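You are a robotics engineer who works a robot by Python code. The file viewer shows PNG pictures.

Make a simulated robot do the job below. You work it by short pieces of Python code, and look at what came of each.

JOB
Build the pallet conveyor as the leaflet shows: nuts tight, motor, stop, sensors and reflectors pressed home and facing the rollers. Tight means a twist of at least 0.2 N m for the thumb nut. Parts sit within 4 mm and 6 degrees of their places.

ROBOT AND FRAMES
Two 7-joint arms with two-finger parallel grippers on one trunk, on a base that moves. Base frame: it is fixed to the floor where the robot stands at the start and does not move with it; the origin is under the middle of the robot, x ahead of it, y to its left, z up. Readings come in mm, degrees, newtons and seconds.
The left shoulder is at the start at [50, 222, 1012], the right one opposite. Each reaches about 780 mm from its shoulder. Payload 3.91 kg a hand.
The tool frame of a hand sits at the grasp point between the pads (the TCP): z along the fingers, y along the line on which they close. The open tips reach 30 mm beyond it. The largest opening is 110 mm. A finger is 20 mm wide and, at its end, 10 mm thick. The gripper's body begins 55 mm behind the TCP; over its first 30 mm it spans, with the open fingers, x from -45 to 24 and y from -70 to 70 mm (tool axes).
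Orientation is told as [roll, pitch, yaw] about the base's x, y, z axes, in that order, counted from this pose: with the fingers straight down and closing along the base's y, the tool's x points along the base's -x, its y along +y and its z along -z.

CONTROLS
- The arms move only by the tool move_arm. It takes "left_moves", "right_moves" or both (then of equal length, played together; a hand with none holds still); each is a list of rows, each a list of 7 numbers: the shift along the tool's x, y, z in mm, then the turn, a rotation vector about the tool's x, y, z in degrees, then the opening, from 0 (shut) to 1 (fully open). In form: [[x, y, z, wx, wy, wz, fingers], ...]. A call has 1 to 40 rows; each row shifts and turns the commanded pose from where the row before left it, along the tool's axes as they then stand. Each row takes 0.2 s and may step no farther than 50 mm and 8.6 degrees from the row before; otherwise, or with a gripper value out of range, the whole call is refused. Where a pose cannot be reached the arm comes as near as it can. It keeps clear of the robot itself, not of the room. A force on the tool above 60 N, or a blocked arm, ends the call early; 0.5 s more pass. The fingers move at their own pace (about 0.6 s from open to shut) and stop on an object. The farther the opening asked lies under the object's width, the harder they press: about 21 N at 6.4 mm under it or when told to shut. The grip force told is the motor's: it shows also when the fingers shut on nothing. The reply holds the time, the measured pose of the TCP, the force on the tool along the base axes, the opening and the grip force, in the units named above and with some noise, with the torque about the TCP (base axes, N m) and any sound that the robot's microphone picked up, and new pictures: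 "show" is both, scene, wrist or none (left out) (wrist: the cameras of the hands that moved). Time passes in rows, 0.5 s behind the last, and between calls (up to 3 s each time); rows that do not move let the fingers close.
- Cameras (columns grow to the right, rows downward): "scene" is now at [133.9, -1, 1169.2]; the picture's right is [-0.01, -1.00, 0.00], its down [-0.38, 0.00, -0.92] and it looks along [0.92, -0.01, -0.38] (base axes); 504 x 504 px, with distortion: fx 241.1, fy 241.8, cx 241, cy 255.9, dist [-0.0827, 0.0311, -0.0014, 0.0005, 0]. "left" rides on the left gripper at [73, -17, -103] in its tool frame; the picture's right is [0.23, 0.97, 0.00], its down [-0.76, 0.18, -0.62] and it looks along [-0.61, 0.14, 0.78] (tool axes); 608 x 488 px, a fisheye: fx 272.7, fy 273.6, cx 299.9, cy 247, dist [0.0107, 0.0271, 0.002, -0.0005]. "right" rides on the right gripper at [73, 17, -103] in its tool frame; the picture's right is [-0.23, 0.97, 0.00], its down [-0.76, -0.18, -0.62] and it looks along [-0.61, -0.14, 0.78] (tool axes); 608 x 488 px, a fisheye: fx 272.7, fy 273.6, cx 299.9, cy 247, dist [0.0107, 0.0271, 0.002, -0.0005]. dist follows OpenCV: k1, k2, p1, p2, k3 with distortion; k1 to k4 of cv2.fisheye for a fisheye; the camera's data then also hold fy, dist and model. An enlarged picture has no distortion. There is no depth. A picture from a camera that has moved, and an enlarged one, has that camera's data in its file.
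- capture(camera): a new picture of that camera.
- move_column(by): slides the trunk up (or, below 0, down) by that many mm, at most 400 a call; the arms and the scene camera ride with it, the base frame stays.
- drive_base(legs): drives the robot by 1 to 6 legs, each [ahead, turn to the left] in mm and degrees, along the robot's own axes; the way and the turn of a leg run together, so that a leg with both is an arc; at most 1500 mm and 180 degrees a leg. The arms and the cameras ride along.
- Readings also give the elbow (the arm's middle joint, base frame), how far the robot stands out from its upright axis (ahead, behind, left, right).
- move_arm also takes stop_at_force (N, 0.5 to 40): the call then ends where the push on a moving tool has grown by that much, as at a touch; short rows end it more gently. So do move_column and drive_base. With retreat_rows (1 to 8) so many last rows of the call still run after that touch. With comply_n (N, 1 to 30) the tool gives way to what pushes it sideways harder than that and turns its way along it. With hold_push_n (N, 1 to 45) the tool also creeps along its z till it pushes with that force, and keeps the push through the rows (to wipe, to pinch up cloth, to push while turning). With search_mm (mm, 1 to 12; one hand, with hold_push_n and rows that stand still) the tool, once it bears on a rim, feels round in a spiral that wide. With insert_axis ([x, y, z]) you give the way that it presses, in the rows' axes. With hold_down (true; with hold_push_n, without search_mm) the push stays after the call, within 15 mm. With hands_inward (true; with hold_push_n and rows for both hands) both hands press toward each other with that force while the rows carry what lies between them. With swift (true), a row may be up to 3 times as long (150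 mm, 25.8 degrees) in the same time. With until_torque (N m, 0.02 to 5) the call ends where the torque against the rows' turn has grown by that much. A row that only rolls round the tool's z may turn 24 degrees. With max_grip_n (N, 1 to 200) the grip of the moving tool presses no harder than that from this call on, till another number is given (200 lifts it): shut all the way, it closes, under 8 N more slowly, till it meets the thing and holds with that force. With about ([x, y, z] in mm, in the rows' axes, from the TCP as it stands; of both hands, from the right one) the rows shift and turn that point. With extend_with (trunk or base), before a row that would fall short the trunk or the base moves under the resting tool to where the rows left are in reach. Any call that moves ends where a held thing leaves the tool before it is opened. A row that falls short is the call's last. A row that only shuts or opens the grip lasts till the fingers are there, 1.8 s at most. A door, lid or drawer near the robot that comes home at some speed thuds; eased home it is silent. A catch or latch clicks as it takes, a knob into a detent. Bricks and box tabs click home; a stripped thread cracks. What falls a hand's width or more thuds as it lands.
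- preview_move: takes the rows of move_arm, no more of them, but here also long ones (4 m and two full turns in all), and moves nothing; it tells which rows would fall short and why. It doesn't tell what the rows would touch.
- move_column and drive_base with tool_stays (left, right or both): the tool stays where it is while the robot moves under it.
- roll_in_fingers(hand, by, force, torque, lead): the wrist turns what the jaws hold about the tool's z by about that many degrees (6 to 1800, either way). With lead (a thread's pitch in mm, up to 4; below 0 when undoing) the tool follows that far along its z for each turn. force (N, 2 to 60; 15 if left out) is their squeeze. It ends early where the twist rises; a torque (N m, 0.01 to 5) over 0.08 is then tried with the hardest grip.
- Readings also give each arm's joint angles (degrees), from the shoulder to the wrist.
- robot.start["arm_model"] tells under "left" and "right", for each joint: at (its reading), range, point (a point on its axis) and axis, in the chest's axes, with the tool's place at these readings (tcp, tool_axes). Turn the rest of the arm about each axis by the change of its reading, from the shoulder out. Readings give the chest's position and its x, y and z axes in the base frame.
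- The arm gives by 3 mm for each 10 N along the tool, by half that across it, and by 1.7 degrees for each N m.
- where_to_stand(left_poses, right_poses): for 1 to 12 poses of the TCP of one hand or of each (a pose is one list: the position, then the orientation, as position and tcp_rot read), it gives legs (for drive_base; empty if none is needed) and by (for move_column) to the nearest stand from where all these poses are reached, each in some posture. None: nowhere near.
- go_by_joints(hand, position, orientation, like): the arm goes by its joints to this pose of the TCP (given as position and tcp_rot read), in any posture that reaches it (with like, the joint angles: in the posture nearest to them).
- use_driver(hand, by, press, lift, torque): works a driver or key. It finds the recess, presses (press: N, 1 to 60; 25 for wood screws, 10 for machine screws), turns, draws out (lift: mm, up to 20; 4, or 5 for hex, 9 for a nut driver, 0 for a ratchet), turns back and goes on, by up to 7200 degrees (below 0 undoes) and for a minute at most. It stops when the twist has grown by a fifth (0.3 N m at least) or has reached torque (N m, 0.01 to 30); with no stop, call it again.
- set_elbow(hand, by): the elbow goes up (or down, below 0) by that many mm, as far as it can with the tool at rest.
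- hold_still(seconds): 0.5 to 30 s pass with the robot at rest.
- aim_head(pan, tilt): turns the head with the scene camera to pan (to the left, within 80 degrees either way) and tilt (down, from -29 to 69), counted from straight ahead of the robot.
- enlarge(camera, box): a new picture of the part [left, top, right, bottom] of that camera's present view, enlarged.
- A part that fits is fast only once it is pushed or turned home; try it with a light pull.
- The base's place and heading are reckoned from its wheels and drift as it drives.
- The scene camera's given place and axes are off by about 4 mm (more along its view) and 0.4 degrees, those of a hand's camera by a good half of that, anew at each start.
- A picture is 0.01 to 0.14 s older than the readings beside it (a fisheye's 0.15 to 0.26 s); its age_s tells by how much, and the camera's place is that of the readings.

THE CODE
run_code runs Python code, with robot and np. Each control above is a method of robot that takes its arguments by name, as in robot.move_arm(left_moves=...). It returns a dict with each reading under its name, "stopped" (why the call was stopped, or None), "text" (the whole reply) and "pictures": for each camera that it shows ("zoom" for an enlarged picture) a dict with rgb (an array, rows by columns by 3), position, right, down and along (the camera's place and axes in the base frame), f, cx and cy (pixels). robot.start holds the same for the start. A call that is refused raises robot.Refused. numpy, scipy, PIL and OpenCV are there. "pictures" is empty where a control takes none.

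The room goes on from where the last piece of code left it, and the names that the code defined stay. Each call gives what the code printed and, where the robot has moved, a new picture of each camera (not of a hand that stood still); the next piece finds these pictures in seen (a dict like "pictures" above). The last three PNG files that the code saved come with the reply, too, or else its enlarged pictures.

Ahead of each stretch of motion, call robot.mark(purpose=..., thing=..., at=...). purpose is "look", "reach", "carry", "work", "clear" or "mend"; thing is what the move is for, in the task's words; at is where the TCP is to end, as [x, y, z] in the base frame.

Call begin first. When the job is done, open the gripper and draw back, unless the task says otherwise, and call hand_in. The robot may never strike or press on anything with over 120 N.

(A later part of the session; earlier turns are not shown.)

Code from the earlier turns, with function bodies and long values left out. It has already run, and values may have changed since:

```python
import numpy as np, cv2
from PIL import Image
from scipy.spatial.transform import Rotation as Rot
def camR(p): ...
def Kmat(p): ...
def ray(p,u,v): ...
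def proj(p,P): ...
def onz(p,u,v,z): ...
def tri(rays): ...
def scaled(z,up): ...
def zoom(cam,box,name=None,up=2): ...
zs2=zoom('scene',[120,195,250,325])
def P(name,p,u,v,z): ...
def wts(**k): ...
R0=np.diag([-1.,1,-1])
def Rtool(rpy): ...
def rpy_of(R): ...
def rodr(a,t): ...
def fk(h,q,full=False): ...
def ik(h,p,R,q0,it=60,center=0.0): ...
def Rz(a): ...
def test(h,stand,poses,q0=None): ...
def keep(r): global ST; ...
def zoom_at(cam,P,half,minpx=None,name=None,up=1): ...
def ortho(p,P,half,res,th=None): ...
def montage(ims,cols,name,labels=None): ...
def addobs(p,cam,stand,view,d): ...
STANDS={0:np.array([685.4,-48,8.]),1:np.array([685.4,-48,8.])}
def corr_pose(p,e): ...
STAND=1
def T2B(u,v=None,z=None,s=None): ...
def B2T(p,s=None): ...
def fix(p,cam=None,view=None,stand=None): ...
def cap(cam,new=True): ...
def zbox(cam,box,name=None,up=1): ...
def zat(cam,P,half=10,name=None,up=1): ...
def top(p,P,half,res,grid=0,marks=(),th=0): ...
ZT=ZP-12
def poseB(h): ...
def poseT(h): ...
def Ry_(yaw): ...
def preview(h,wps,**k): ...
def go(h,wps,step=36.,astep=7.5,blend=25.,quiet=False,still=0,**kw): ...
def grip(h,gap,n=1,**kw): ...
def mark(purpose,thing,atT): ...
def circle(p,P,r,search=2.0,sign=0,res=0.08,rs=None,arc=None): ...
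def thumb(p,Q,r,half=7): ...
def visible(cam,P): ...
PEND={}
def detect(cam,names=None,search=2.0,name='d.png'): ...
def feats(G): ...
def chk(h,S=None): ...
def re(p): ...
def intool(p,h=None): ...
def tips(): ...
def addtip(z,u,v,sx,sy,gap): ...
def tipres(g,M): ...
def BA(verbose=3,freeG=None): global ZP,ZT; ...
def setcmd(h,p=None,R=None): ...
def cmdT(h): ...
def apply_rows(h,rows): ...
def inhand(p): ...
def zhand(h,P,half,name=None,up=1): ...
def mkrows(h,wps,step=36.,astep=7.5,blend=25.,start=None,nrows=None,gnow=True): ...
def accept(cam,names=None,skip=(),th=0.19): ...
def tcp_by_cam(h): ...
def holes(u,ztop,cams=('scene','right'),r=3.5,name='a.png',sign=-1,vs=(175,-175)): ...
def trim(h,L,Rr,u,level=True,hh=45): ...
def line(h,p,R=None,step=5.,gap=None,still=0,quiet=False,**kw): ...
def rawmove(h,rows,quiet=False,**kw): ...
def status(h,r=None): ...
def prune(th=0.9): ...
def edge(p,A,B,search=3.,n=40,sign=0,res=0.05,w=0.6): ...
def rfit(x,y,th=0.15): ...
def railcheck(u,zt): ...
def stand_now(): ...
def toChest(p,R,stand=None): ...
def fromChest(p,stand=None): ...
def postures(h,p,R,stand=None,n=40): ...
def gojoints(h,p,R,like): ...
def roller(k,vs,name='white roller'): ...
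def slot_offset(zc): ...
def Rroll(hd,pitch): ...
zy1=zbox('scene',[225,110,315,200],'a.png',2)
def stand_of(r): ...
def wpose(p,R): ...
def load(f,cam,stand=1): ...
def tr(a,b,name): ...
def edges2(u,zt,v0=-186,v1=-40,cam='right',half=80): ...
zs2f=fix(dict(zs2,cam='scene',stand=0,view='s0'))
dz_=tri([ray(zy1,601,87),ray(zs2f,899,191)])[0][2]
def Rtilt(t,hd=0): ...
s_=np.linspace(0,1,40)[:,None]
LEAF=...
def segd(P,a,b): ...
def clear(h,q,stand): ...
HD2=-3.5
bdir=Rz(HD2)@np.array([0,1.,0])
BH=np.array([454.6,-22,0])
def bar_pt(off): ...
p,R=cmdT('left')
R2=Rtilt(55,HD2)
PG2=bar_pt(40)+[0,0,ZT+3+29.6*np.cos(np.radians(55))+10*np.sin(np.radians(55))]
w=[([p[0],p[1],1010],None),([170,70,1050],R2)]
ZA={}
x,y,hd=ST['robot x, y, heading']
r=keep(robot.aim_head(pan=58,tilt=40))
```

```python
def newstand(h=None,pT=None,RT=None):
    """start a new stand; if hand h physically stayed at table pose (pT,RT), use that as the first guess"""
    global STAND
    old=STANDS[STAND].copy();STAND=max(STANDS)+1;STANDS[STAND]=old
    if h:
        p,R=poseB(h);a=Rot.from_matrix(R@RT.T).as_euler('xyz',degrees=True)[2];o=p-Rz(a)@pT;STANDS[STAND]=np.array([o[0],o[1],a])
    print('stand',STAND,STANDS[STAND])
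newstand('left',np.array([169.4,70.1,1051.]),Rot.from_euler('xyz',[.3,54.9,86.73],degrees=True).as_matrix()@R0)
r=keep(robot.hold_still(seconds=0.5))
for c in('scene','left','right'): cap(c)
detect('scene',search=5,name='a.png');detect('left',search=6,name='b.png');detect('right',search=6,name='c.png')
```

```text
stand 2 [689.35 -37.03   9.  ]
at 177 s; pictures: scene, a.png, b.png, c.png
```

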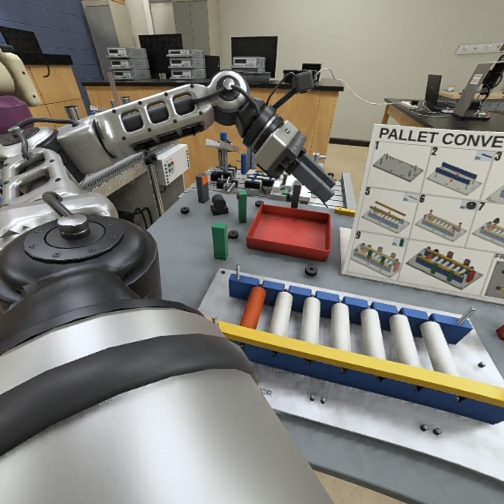

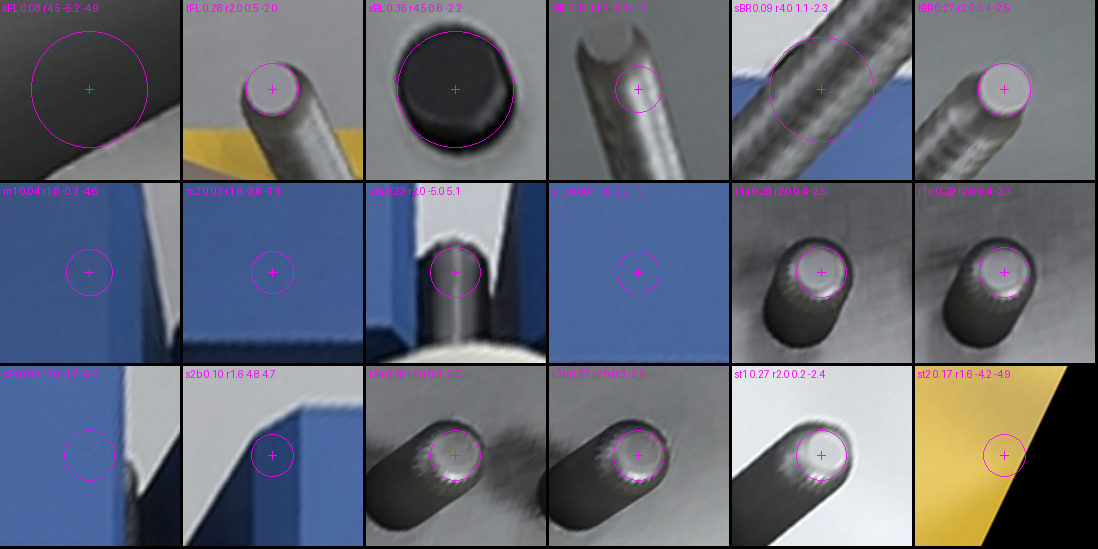

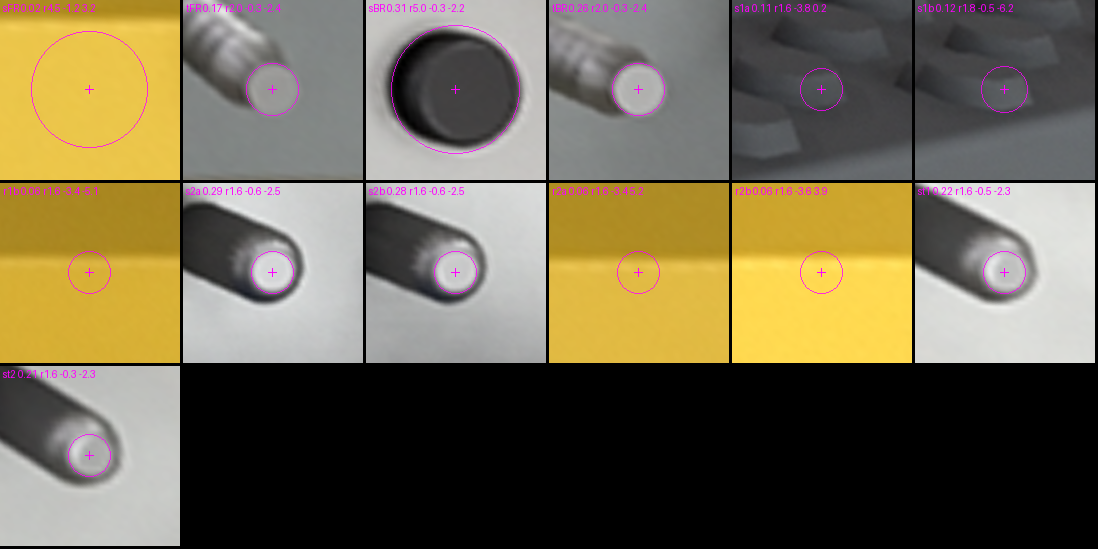

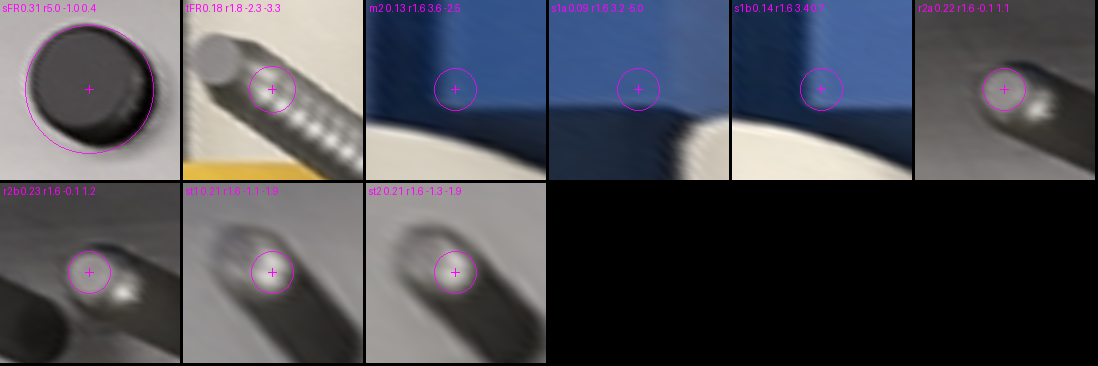

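```python
accept('scene',skip=['s1a']);accept('left',th=.16);BA(2);prune()
pc_,Rc_=tcp_by_cam('left');setcmd('left',pc_,Rc_);setcmd('right')
sn=stand_now();x,y,hd=ST['robot x, y, heading'];print(np.round(sn,1),B2T([x,y,0]),hd-STANDS[STAND][2])
def grasp2(t,off): return bar_pt(off+20)+[0,0,ZT+3+29.6*np.cos(np.radians(t))+10*np.sin(np.radians(t))],Rtilt(t,HD2)
for t,off in((55,20),(55,60),(55,100)):
    print(t,off,stand_of(robot.where_to_stand(left_poses=[wpose(*grasp2(t,off))])))
for hd_,cz in((-70,1030),(-80,1030),(-80,1000),(-80,1080)):
  stand=(sn[0],sn[1],hd_,cz);print(hd_,cz,fromChest([50,222,0],stand))
  for t,off in((55,20),(55,40),(55,60),(60,40),(60,60)):
    qq,e,a=ik('left',*toChest(*grasp2(t,off),stand),[95,80,-95,30,-30,80,-60],it=120,center=.3);print('  ',t,off,np.round(qq),round(e,1),clear('left',qq,stand))
```

```text
{'H': 76.94, 'hp': 7.66, 'tw': 9.78, 'pb': 1.07, 'tz': 29.73} ZP 861.31 0.62 stand 2 [689.66 -39.54   8.99] [0.65 0.74 0.09]
s49 [ 0.04  0.29 -0.06 -0.01  0.01 -0.01] [0.12 0.03 0.03 0.19 0.08 0.06 0.11 0.09]
l50 [-0.36  0.09 -0.15  0.01 -0.01  0.01] [0.04 0.12 0.08 0.1  0.11 0.09 0.03]
TCP by camera [ 169.41   71.48 1049.7 ] [-0.08 55.19 86.33] cmd [ 169.76   60.43 1050.  ]
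[-339.    88.2  -42.3 1078.2] [-342.96   88.4     0.  ] -42.48639268077516
55 20 (array([ 744., -502.]), np.float64(17.5), 0.0)
55 60 (array([ 744., -502.]), np.float64(17.5), 0.0)
55 100 (array([ 744., -502.]), np.float64(17.5), 0.0)
-70 1030 [-113.34  117.13 1030.  ]
   55 20 [ 73.  68. -65.  21. -47.  73. -81.] 0.0 {'upper': 66, 'fore': 30, 'wrist': 39, 'el': array([ 183.,   91., 1001.])}
   55 40 [ 71.  71. -64.  25. -45.  73. -81.] 0.0 {'upper': 83, 'fore': 49, 'wrist': 41, 'el': array([ 184.,  110., 1001.])}
   55 60 [ 68.  75. -64.  27. -43.  74. -82.] 0.0 {'upper': 97, 'fore': 66, 'wrist': 46, 'el': array([ 184.,  126., 1002.])}
   60 40 [ 67.  72. -62.  25. -38.  72. -85.] 0.0 {'upper': 84, 'fore': 56, 'wrist': 40, 'el': array([183., 113., 995.])}
   60 60 [ 64.  75. -62.  26. -36.  73. -86.] 0.0 {'upper': 99, 'fore': 72, 'wrist': 46, 'el': array([183., 129., 996.])}
-80 1030 [-111.74   77.49 1030.  ]
   55 20 [ 52.  87. -61.  32. -28.  70. -84.] 0.0 {'upper': 73, 'fore': 32, 'wrist': 39, 'el': array([ 186.,   96., 1017.])}
   55 40 [ 48.  89. -63.  33. -22.  70. -86.] 0.0 {'upper': 85, 'fore': 46, 'wrist': 41, 'el': array([ 185.,  108., 1023.])}
   55 60 [ 45.  92. -65.  33. -16.  71. -89.] 0.0 {'upper': 96, 'fore': 59, 'wrist': 46, 'el': array([ 184.,  118., 1030.])}
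   60 40 [ 42.  89. -63.  32. -10.  70. -92.] 0.0 {'upper': 85, 'fore': 51, 'wrist': 40, 'el': array([ 185.,  108., 1020.])}
   60 60 [ 39.  91. -66.  32.  -4.  71. -94.] 0.0 {'upper': 94, 'fore': 63, 'wrist': 46, 'el': array([ 184.,  116., 1027.])}
-80 1000 [-111.74   77.49 1000.  ]
   55 20 [ 61.  88. -62.  33. -36.  72. -79.] 0.0 {'upper': 72, 'fore': 37, 'wrist': 39, 'el': array([186., 100., 994.])}
   55 40 [ 57.  91. -63.  34. -30.  72. -81.] 0.0 {'upper': 85, 'fore': 51, 'wrist': 41, 'el': array([ 185.,  113., 1000.])}
   55 60 [ 55.  93. -66.  34. -25.  73. -84.] 0.0 {'upper': 96, 'fore': 64, 'wrist': 46, 'el': array([ 183.,  124., 1006.])}
   60 40 [ 51.  91. -64.  34. -18.  71. -87.] 0.0 {'upper': 87, 'fore': 57, 'wrist': 40, 'el': array([ 184.,  116., 1000.])}
   60 60 [ 49.  94. -68.  34. -12.  72. -89.] 0.0 {'upper': 97, 'fore': 69, 'wrist': 46, 'el': array([ 183.,  125., 1006.])}
-80 1080 [-111.74   77.49 1080.  ]
   55 20 [ 43.  81. -59.  25. -22.  69. -90.] 0.0 {'upper': 68, 'fore': 20, 'wrist': 39, 'el': array([ 184.,   79., 1043.])}
   55 40 [ 38.  84. -59.  26. -15.  70. -93.] 0.0 {'upper': 79, 'fore': 35, 'wrist': 41, 'el': array([ 185.,   92., 1048.])}
   55 60 [ 32.  86. -60.  27.  -8.  71. -95.] 0.0 {'upper': 88, 'fore': 48, 'wrist': 46, 'el': array([ 185.,  101., 1054.])}
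   60 40 [ 34.  82. -58.  23.  -8.  72. -97.] 0.0 {'upper': 74, 'fore': 37, 'wrist': 40, 'el': array([ 184.,   88., 1039.])}
   60 60 [ 28.  84. -58.  24.  -1.  73. -99.] 0.0 {'upper': 82, 'fore': 50, 'wrist': 46, 'el': array([ 184.,   97., 1043.])}
at 177 s; pictures: scene
```

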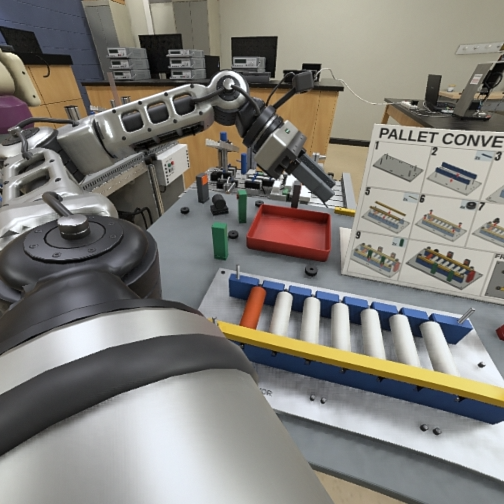

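```python
R2=Rtilt(55,HD2);PG2=grasp2(55,40)[0]
w=[([385,55,1010],R2)]
preview('left',w);r=go('left',w,step=30)
pT,RT=cmdT('left')
r=keep(robot.drive_base(legs=[[0,-30]],tool_stays='left'));status('left',r)
r=keep(robot.move_column(by=-33,tool_stays='left'));status('left',r)
newstand('left',pT,RT);setcmd('left');setcmd('right');print(np.round(stand_now(),1))
r=keep(robot.aim_head(pan=62,tilt=35))
```

```text
9 rows: every row is in reach
left T [ 384.42   55.48 1010.8 ] rpy [ 0.2  55.2  86.51] meas-cmd [-0.58  0.48  0.8 ] [-0.19  0.13 -0.15] 
   F [-0.6, 0.5, 0.0] M [-0.03, -0.04, -0.03] gap 32.4 0.0 q [ 82.  64. -65.  49. -54.  80. -68.] elb [ 129.  315. 1065.] cz 1078.2 t 179.6
  > stops so far: 1
left T [ 385.95   56.15 1010.3 ] rpy [-0.2  55.4  86.31] meas-cmd [0.95 1.15 0.3 ] [-0.41 -0.09 -0.02] 
   F [0.0, -0.6, 0.3] M [-0.01, 0.02, 0.0] gap 32.4 0.0 q [ 80.  72. -64.  54. -52.  79. -68.] elb [ 131.  317. 1067.] cz 1078.2 t 182.8
  > stops so far: 2
  > stopped in leg 1: the robot was blocked (the scanner: something stands in the base's way); the commanded pose is now the measured one
left T [ 385.67   55.68 1011.7 ] rpy [-0.2  55.4  86.31] meas-cmd [0.67 0.68 1.7 ] [-0.41 -0.09 -0.02] 
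   F [0.1, 0.9, -0.3] M [0.02, -0.04, -0.03] gap 32.4 0.0 q [ 86.  71. -64.  52. -54.  82. -65.] elb [ 133.  315. 1046.] cz 1045.9 t 183.9
  > stops so far: 2
stand 3 [690.17 -38.62   8.96]
[-340.1   89.   -46.5 1045.9]
at 185 s; pictures: scene, right, left
```

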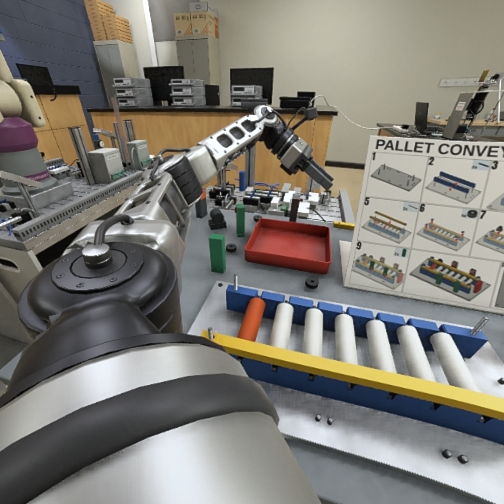

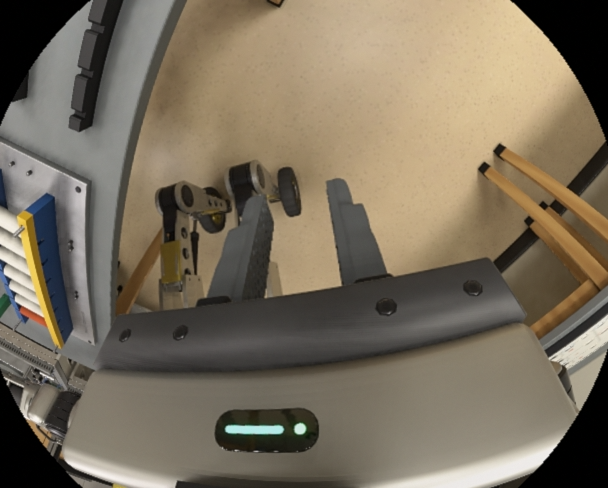

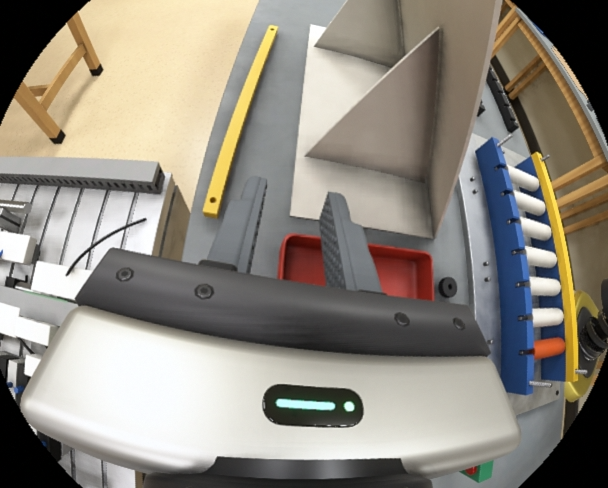

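```python
x,y,hd=ST['robot x, y, heading'];print(B2T([x,y,0]),hd-STANDS[STAND][2])
for u,v in((300,-100),(330,-200),(350,-50),(380,0),(400,50),(400,150),(420,100),(300,-300),(250,-350),(435,222),(410,395)):
    print(u,v,stand_of(robot.where_to_stand(left_poses=[wpose([u,v,890],0)])))
r=keep(robot.hold_still(seconds=0.5))
for c in('scene','left'): cap(c)
detect('scene',search=4,name='b.png');detect('left',search=5,name='c.png')
zb1=zbox('left',[170,0,400,230],'a.png',2)
```

```text
[-339.4    87.37    0.  ] -46.4645462416657
300 -100 (array([-342.,  -19.]), np.float64(-61.5), -100.0)
330 -200 (array([-345., -125.]), np.float64(-76.5), -100.0)
350 -50 (array([-342.,  -19.]), np.float64(-76.5), -100.0)
380 0 (array([-339.,   87.]), np.float64(-76.5), -100.0)
400 50 (array([-339.,   87.]), np.float64(-76.5), -100.0)
400 150 (array([-339.,   87.]), np.float64(-46.5), 0.0)
420 100 (array([-339.,   87.]), np.float64(-76.5), -100.0)
300 -300 (array([-348., -231.]), np.float64(-61.5), -100.0)
250 -350 (array([-345., -125.]), np.float64(-76.5), -100.0)
435 222 (array([-57., 770.]), np.float64(-106.5), 0.0)
410 395 (array([-57., 770.]), np.float64(-76.5), 0.0)
at 185 s; pictures: scene, b.png, c.png, a.png
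```

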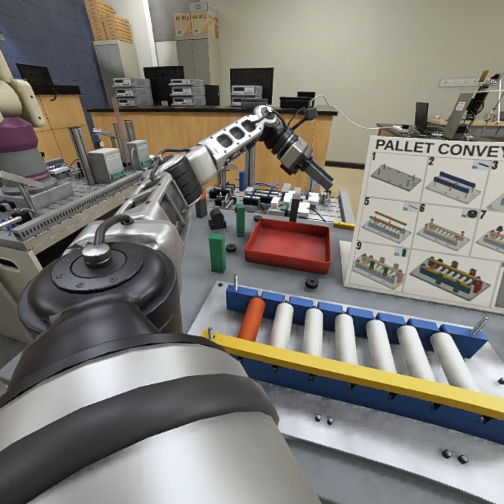

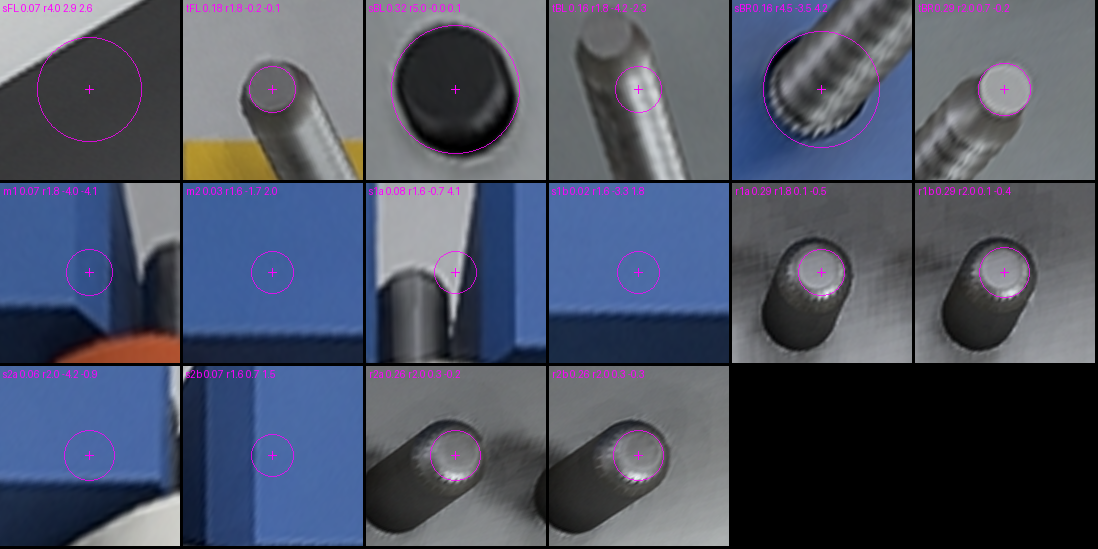

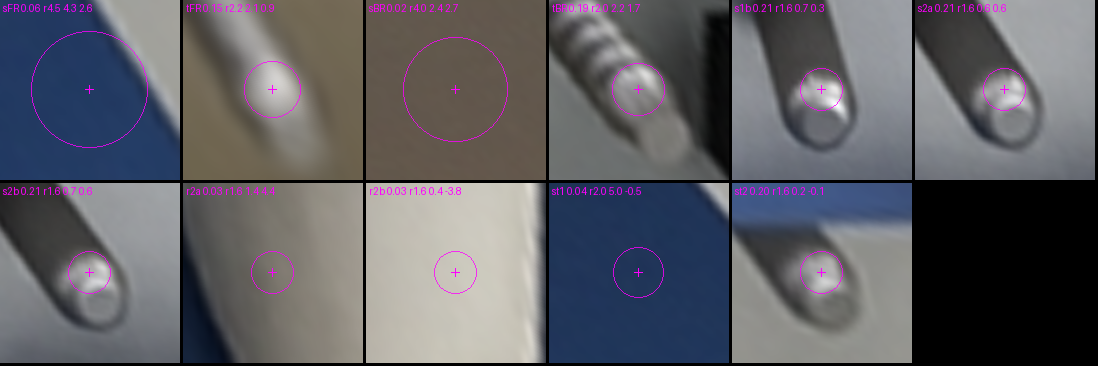

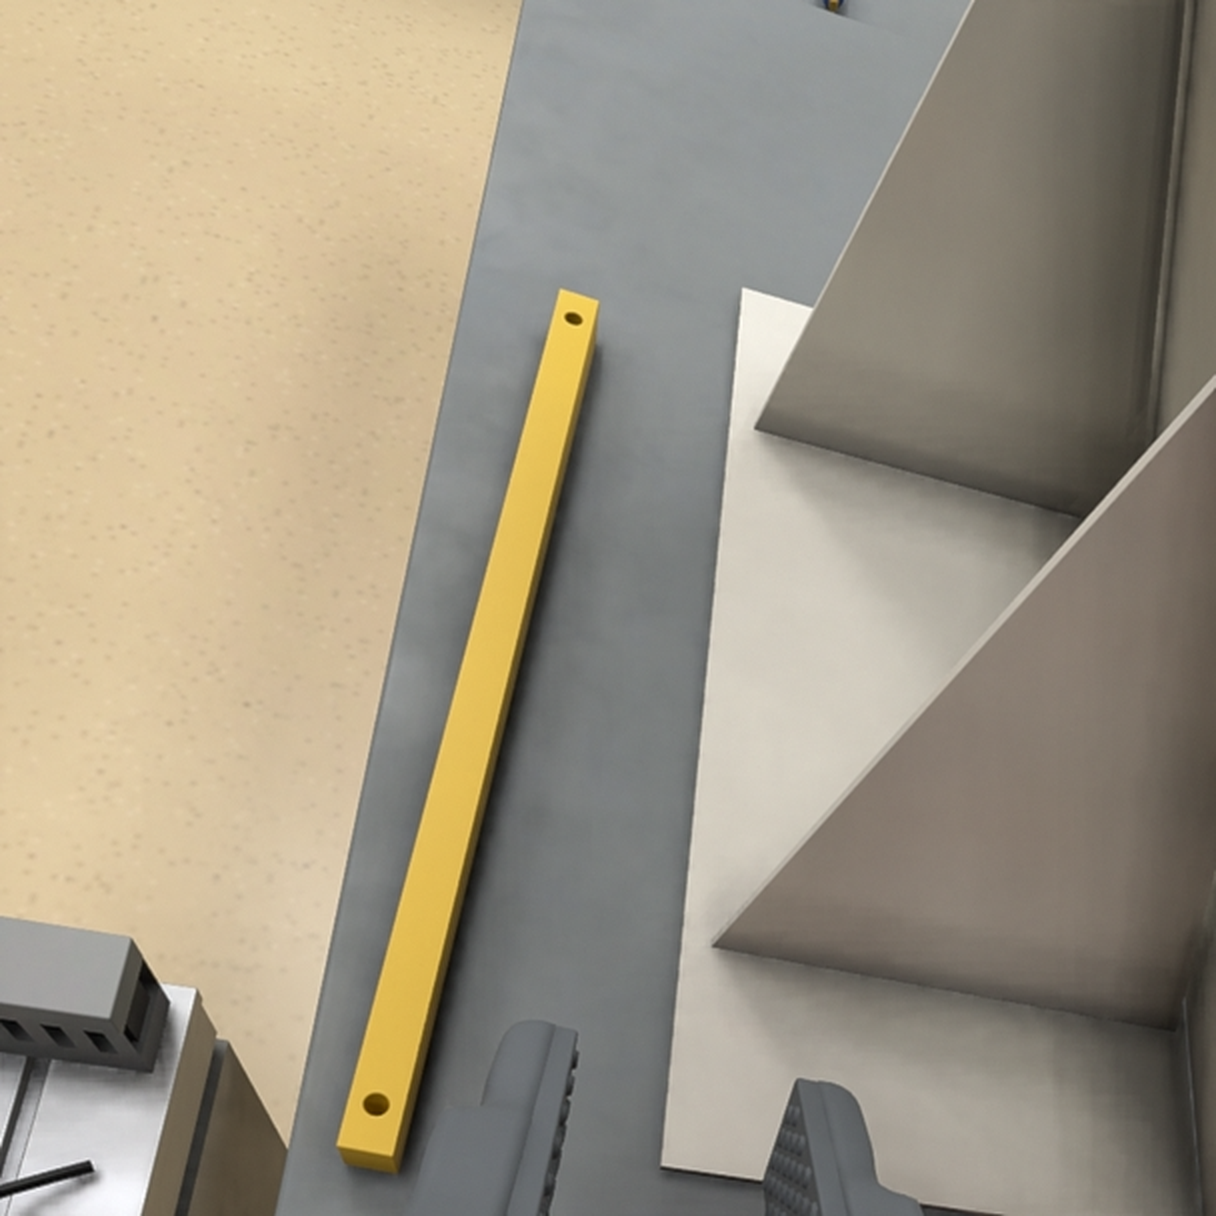

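```python
accept('scene',skip=['sBR'],th=.17);BA(1)
zb1=re(zb1);hl=onz(zb1,376,1104,ZT+14);hr=onz(zb1,573,318,ZT+14);print(hl,hr,np.linalg.norm(hl-hr),np.degrees(np.arctan2(*(hl-hr)[:2])))
pT,RT=poseT('left');print(pT)
r=keep(robot.drive_base(legs=[[-28,0],[0,-33.5]],tool_stays='left'));status('left',r)
newstand('left',pT,RT);setcmd('left');setcmd('right');print(np.round(stand_now(),1),fromChest([50,222,0]))
```

```text
{'H': 76.94, 'hp': 7.66, 'tw': 9.78, 'pb': 1.07, 'tz': 29.73} ZP 861.31 0.61 stand 3 [690.19 -38.79   9.07] [0.78 0.96 0.1 ]
s52 [-0.    0.08  0.02 -0.01 -0.    0.  ] [0.12 0.1  0.09 0.17 0.08 0.12 0.11]
[452.5  -21.47 863.31] [ 430.99 -370.2   863.31] 349.39786531532604 3.5295812678959577
[ 385.25   54.62 1010.9 ]
left T [ 386.45   59.59 1010.5 ] rpy [-0.5  55.4  86.63] meas-cmd [ 1.33  5.15 -1.2 ] [-0.01 -0.17  0.65] 
   F [-0.2, -0.3, 0.2] M [0.0, 0.0, 0.02] gap 32.4 0.1 q [ 84. 118. -73.  53. -41.  87. -75.] elb [ 113.  269. 1066.] cz 1046.7 t 191.8
  > stops so far: 2
stand 4 [691.9  -37.88   9.72]
[-359.6  109.8  -80.3 1046.7] [-132.38   97.97 1046.7 ]
at 192 s; pictures: scene, right, left
```

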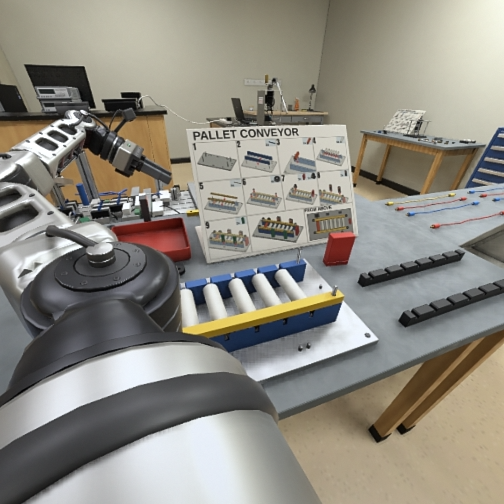

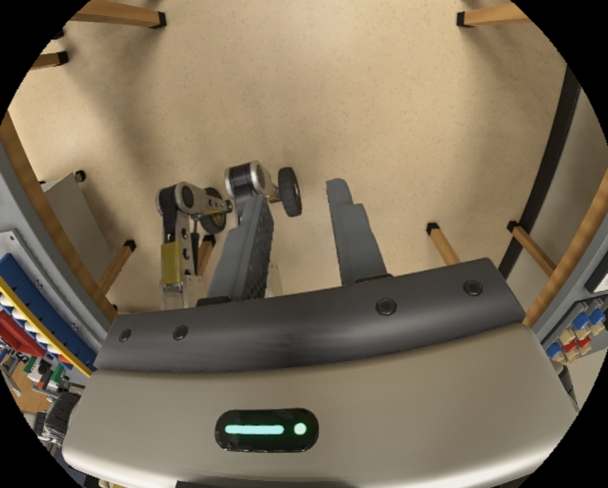

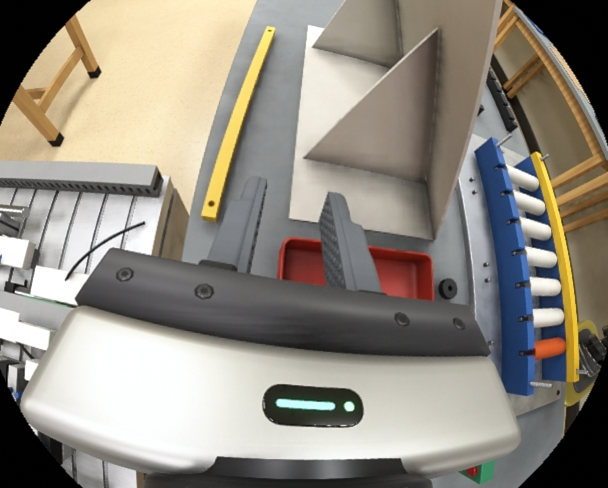

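```python
r=keep(robot.hold_still(seconds=0.5))
for c in('scene','left'): cap(c)
detect('scene',search=7,name='b.png');print({n:(round(v[2],2),v[3][:2]) for n,v in PEND['scene'].items() if v[2]>.17})
zb2=zbox('left',[170,0,400,230],'a.png',2)
```

```text
{'sFR': (np.float64(0.33), array([-0.68,  2.26])), 'tFR': (np.float64(0.31), array([-0.26,  2.23])), 'tBR': (np.float64(0.3), array([0.12, 1.88])), 's2a': (np.float64(0.17), array([ 3.71, -2.6 ])), 'r2a': (np.float64(0.28), array([-0.17,  2.14])), 'r2b': (np.float64(0.27), array([-0.23,  2.14])), 'st1': (np.float64(0.23), array([-0.42,  2.01])), 'st2': (np.float64(0.19), array([ 6.87, -3.81]))}
at 192 s; pictures: scene, b.png, a.png
```

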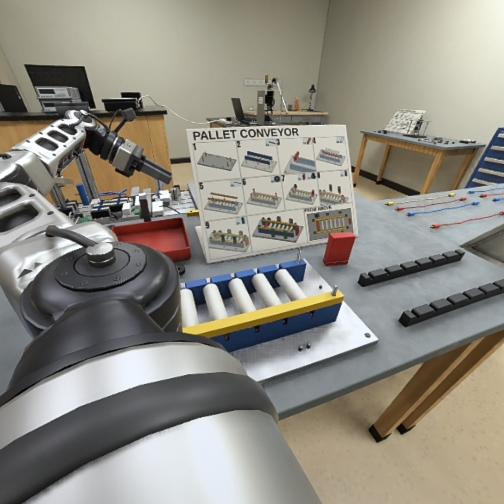

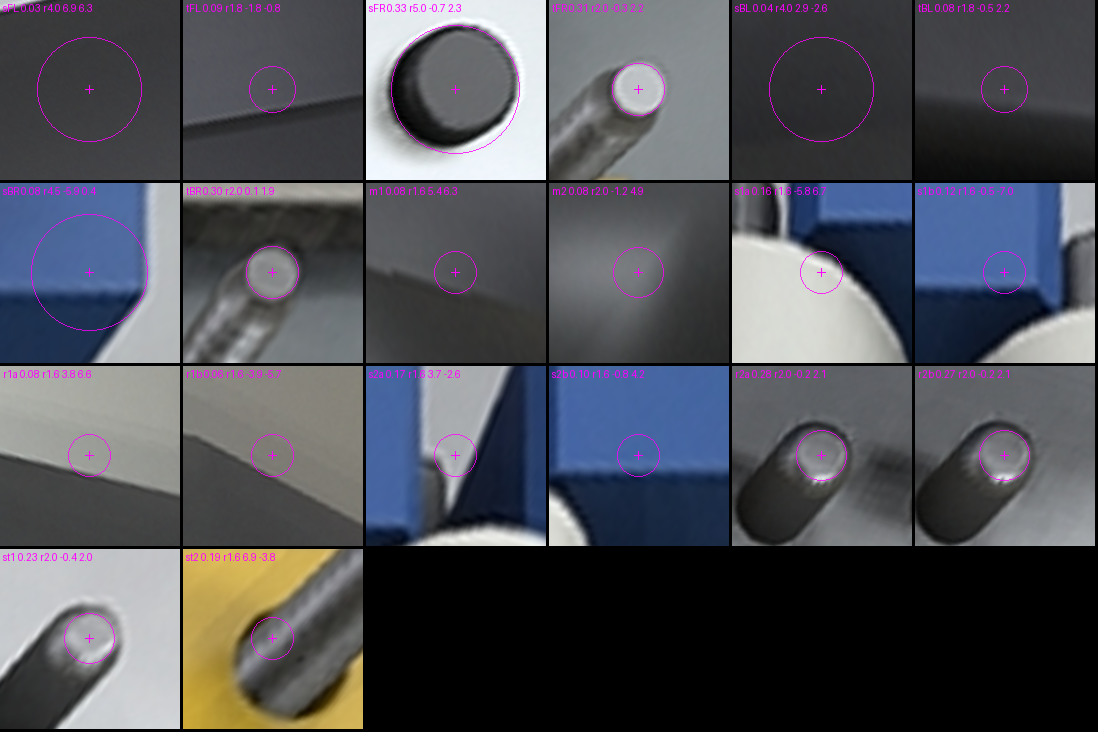

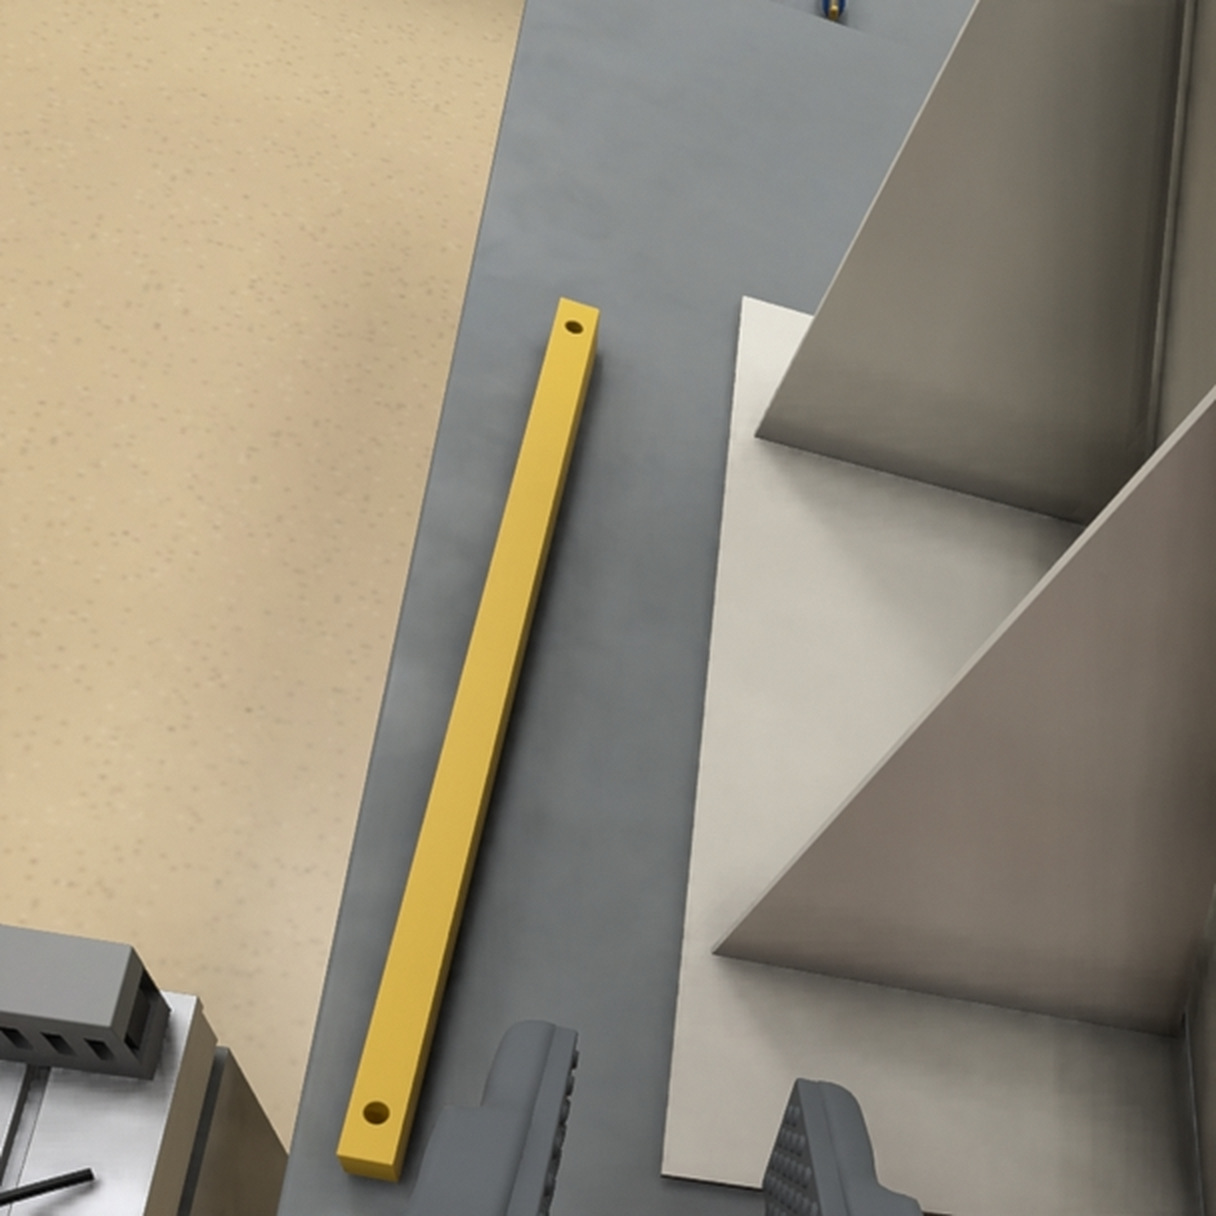

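```python
accept('scene',skip=['st2','s2a']);BA(1);setcmd('left');setcmd('right')
zb2=re(zb2);hl=onz(zb2,376,1112,ZT+14);hr=onz(zb2,573.5,327,ZT+14);print(hl,hr,np.linalg.norm(hl-hr),np.degrees(np.arctan2(*(hl-hr)[:2])))
pc_,Rc_=tcp_by_cam('left')
BH=np.array([453.3,-21.8,0]);sn=stand_now()
def grasp3(t,off,psi,phi):
    R=Rz(HD2+psi)@Rot.from_euler('y',-phi,degrees=True).as_matrix()@Rot.from_euler('x',-t,degrees=True).as_matrix()@Ry_(90)
    corner=bar_pt(off)+[0,0,ZT+3.5]   # lowest fingertip corner, on the bar's middle plane
    return corner-R@np.array([-10,0,29.6]),R
for t,off,psi,phi in((55,40,0,0),(55,40,4,0),(55,40,4,3),(55,40,6,3),(55,50,5,3),(55,60,5,3),(50,50,5,3),(55,50,7,0)):
    p,R=grasp3(t,off,psi,phi)
    qq,e,a=ik('left',*toChest(p,R,sn),np.array(ST['left_joint angles']),it=120,center=0);print((t,off,psi,phi),p,np.round(qq),round(e,1),clear('left',qq,sn))
    preview('left',[(p+[-5,90,80],R),(p+[0,0,30],R),(p,R)])
```

```text
{'H': 76.95, 'hp': 7.67, 'tw': 9.78, 'pb': 1.07, 'tz': 29.73} ZP 861.31 0.61 stand 4 [691.24 -35.7    9.63] [1.   1.03 0.14]
s54 [ 0.    0.2   0.05 -0.   -0.    0.  ] [0.22 0.12 0.19 0.1  0.08 0.08]
[452.85 -22.74 863.31] [ 431.55 -369.99  863.31] 347.9098212971412 3.509349623830684
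TCP by camera [ 384.52   52.3  1008.65] [-0.34 55.25 86.11] cmd [ 385.41   52.78 1010.5 ]
(55, 40, 0, 0) [ 446.19 -138.07  877.98] [  90.   76. -147.   15.   27.   76.  -97.] 17.6 {'upper': 65, 'fore': 14, 'wrist': 29, 'el': array([ 164.,   63., 1029.])}
10 rows: left hand would fall short: row 8 (row 8: the arm is stretched; short by 21.0 mm and 0.0 degrees; no clear posture reaches the last pose from here; it does with the tool turned by [2.0, -17.0, 25.0] degrees about the base axes; with extend_with the robot looks for a place from which the rows are in reach)
(55, 40, 4, 0) [ 444.9  -138.04  877.98] [  83.   81. -112.   20.   -6.   70.  -89.] 0.0 {'upper': 77, 'fore': 26, 'wrist': 35, 'el': array([ 166.,   82., 1031.])}
10 rows: every row is in reach
(55, 40, 4, 3) [ 443.58 -138.05  877.94] [  88.   85. -113.   29.  -12.   64.  -90.] 0.0 {'upper': 96, 'fore': 37, 'wrist': 32, 'el': array([ 166.,  105., 1038.])}
10 rows: every row is in reach
(55, 40, 6, 3) [ 442.93 -138.11  877.94] [  91.   88. -112.   35.  -16.   59.  -86.] 0.0 {'upper': 108, 'fore': 42, 'wrist': 30, 'el': array([ 165.,  118., 1040.])}
10 rows: every row is in reach
(55, 50, 5, 3) [ 443.87 -128.1   877.94] [  91.   88. -114.   33.  -14.   62.  -88.] 0.0 {'upper': 108, 'fore': 48, 'wrist': 34, 'el': array([ 165.,  119., 1039.])}
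9 rows: every row is in reach
(55, 60, 5, 3) [ 444.48 -118.12  877.94] [  93.   89. -115.   33.  -15.   63.  -89.] 0.0 {'upper': 114, 'fore': 55, 'wrist': 37, 'el': array([ 165.,  125., 1039.])}
9 rows: every row is in reach
(50, 50, 5, 3) [ 443.85 -130.36  879.46] [  87.   88. -103.   33.  -27.   63.  -82.] 0.0 {'upper': 105, 'fore': 39, 'wrist': 34, 'el': array([ 166.,  115., 1041.])}
9 rows: every row is in reach
(55, 50, 7, 0) [ 444.54 -128.09  877.98] [  90.   88. -113.   32.  -14.   62.  -85.] 0.0 {'upper': 106, 'fore': 47, 'wrist': 34, 'el': array([ 165.,  116., 1039.])}
9 rows: every row is in reach
at 192 s; pictures: scene
```

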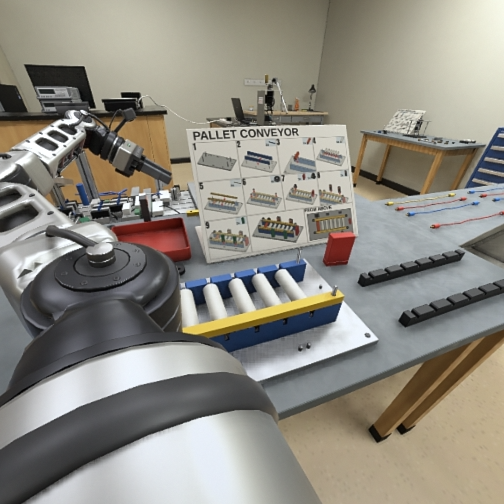

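```python
PG2,RG2=grasp3(55,30,6.5,0)
qq,e,a=ik('left',*toChest(PG2,RG2,sn),np.array(ST['left_joint angles']),it=120);print(np.round(qq),e,clear('left',qq,sn))
preview('left',[(PG2+[-8,110,95],RG2),(PG2+[0,20,35],RG2),(PG2,RG2)])
mark('reach','second yellow guide bar',PG2)
r=go('left',[(PG2+[-8,110,95],RG2,34),(PG2+[0,20,35],RG2)],step=24,still=3)
print(clear('left',np.array(ST['left_joint angles']),stand_now()))
cap('left');cap('scene');zb3=zbox('left',[200,0,440,240],'a.png',2);zbox('scene',[60,100,260,300],'b.png',2)
```

```text
[  87.   84. -111.   29.  -13.   63.  -85.] 0.002313487157663293 {'upper': 92, 'fore': 29, 'wrist': 31, 'el': array([ 166.,   99., 1037.])}
10 rows: every row is in reach
left T [ 441.99 -127.92  913.7 ] rpy [-0.1  55.1  92.67] meas-cmd [-1.49  0.12  0.72] [-0.1  -0.06 -0.25] 
   F [0.6, -0.3, 0.5] M [-0.02, 0.01, 0.0] gap 34.5 0.1 q [ 80.  90. -88.  34. -29.  65. -78.] elb [ 166.  124. 1043.] cz 1046.7 t 195.3
  > stops so far: 2
{'upper': 116, 'fore': 47, 'wrist': 41, 'el': array([ 165.,  126., 1044.])}
at 195 s; pictures: scene, left, a.png, b.png
```

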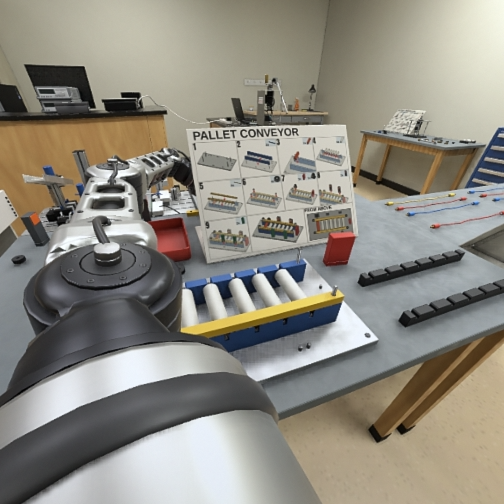

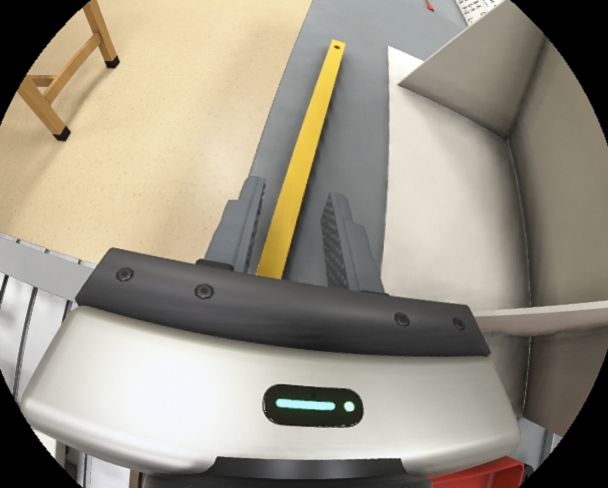

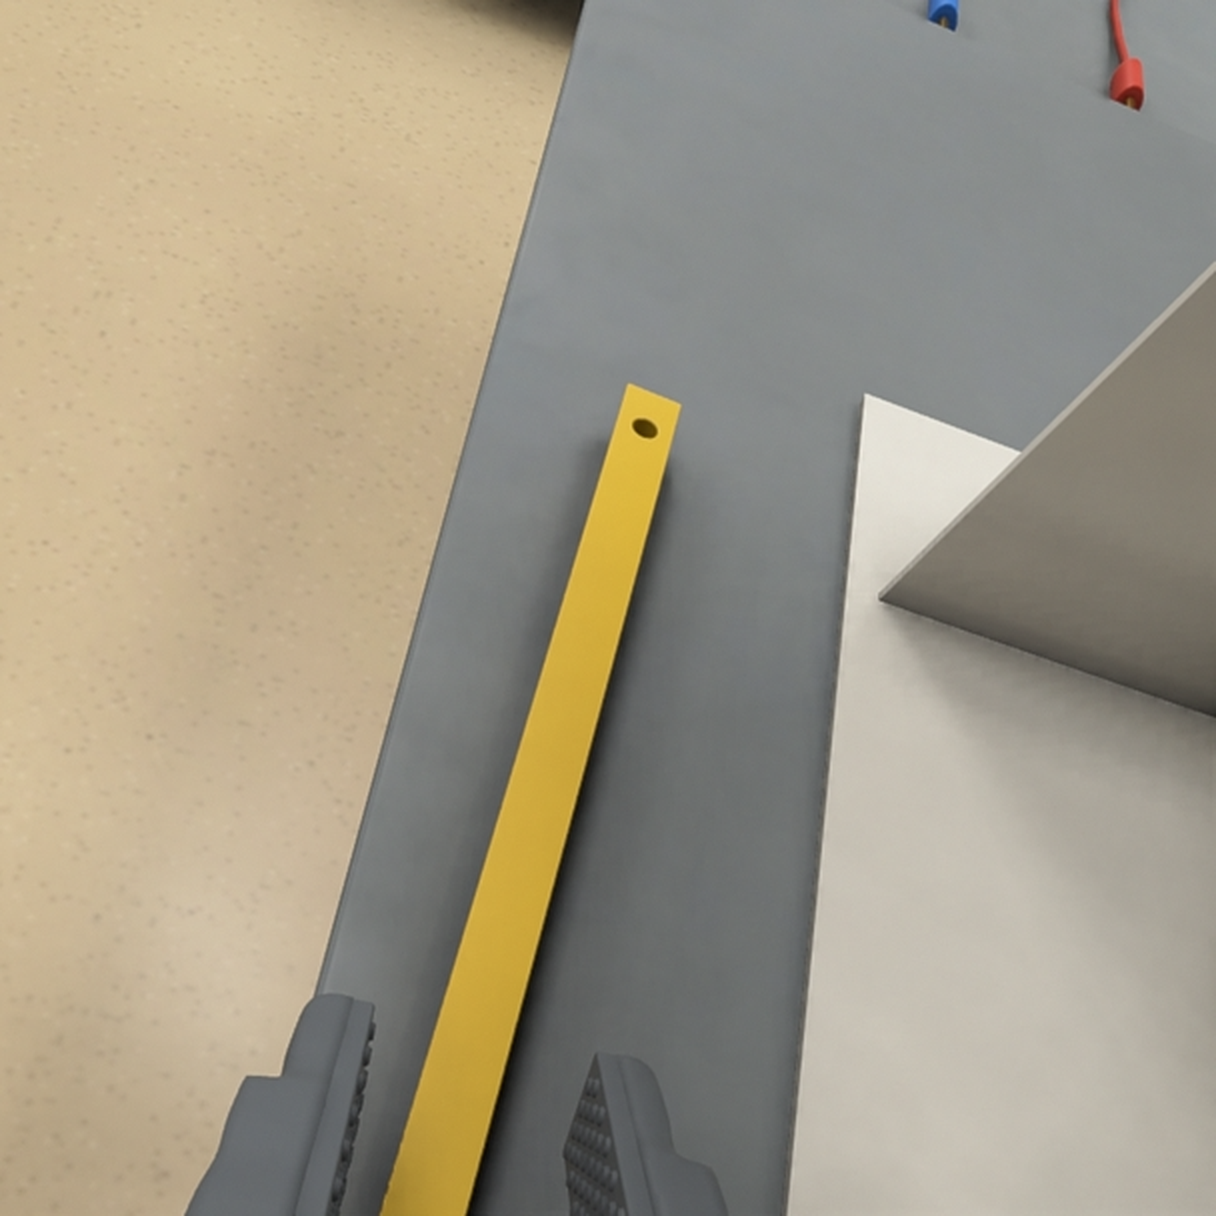

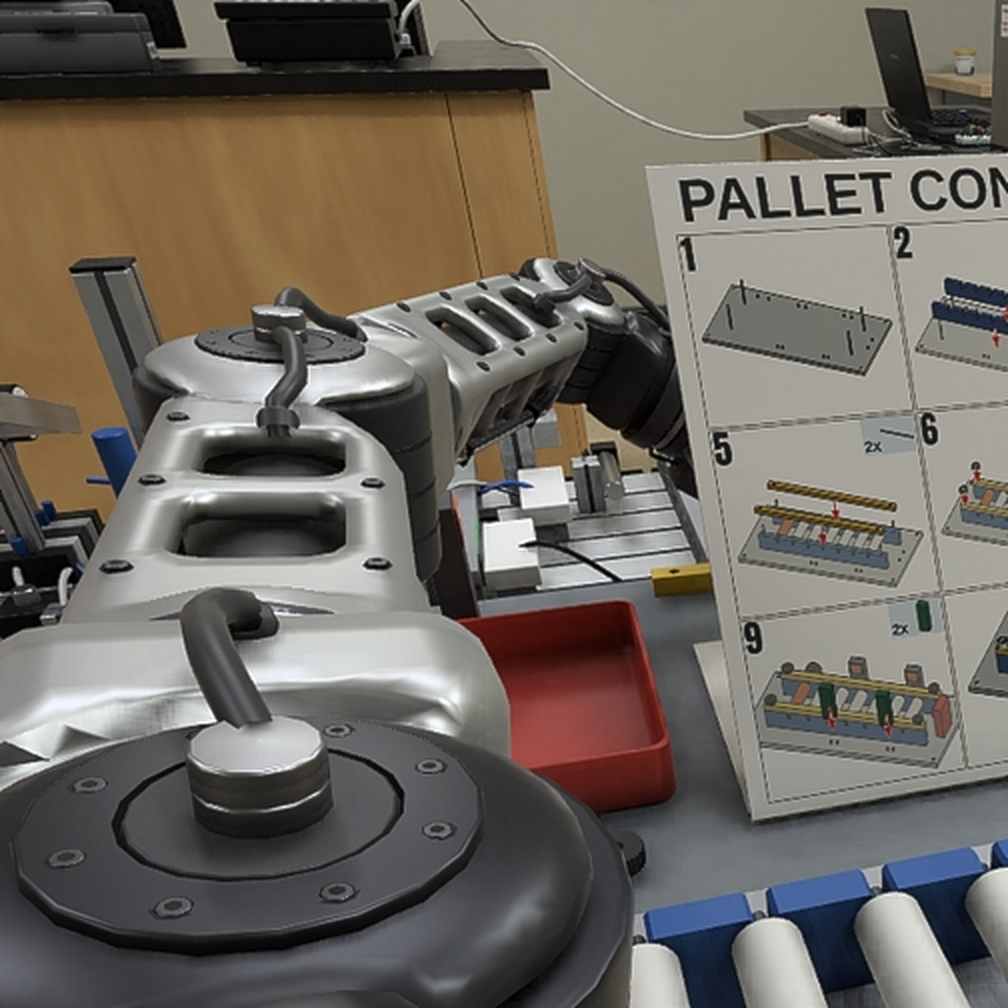

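```python
def ascmd(p,h,pose=None):
    q=intool(p);pc,Rc=pose or cmdT(h);q['position']=pc+Rc@q['position']
    for k in('right','down','along'): q[k]=Rc@q[k]
    return q
zz=ascmd(zb3,'left');print('hole',onz(zz,645,428,ZT+14),'expected',BH-bdir*350)
a_,b_=onz(zz,398,1150,ZT+14),onz(zz,473,1150,ZT+14);print(a_,b_)
im=top(zz,np.array([440,-260,ZT+14]),(25,130),.22,grid=10,marks=[bar_pt(30)[:2],bar_pt(-175)[:2]]);Image.fromarray(im).save('a.png')
```

```text
hole [ 433.26 -374.06  863.31] expected [ 431.93 -371.15    0.  ]
[ 454.27 -150.68  863.31] [ 439.74 -154.5   863.31]
at 195 s; pictures: a.png
```

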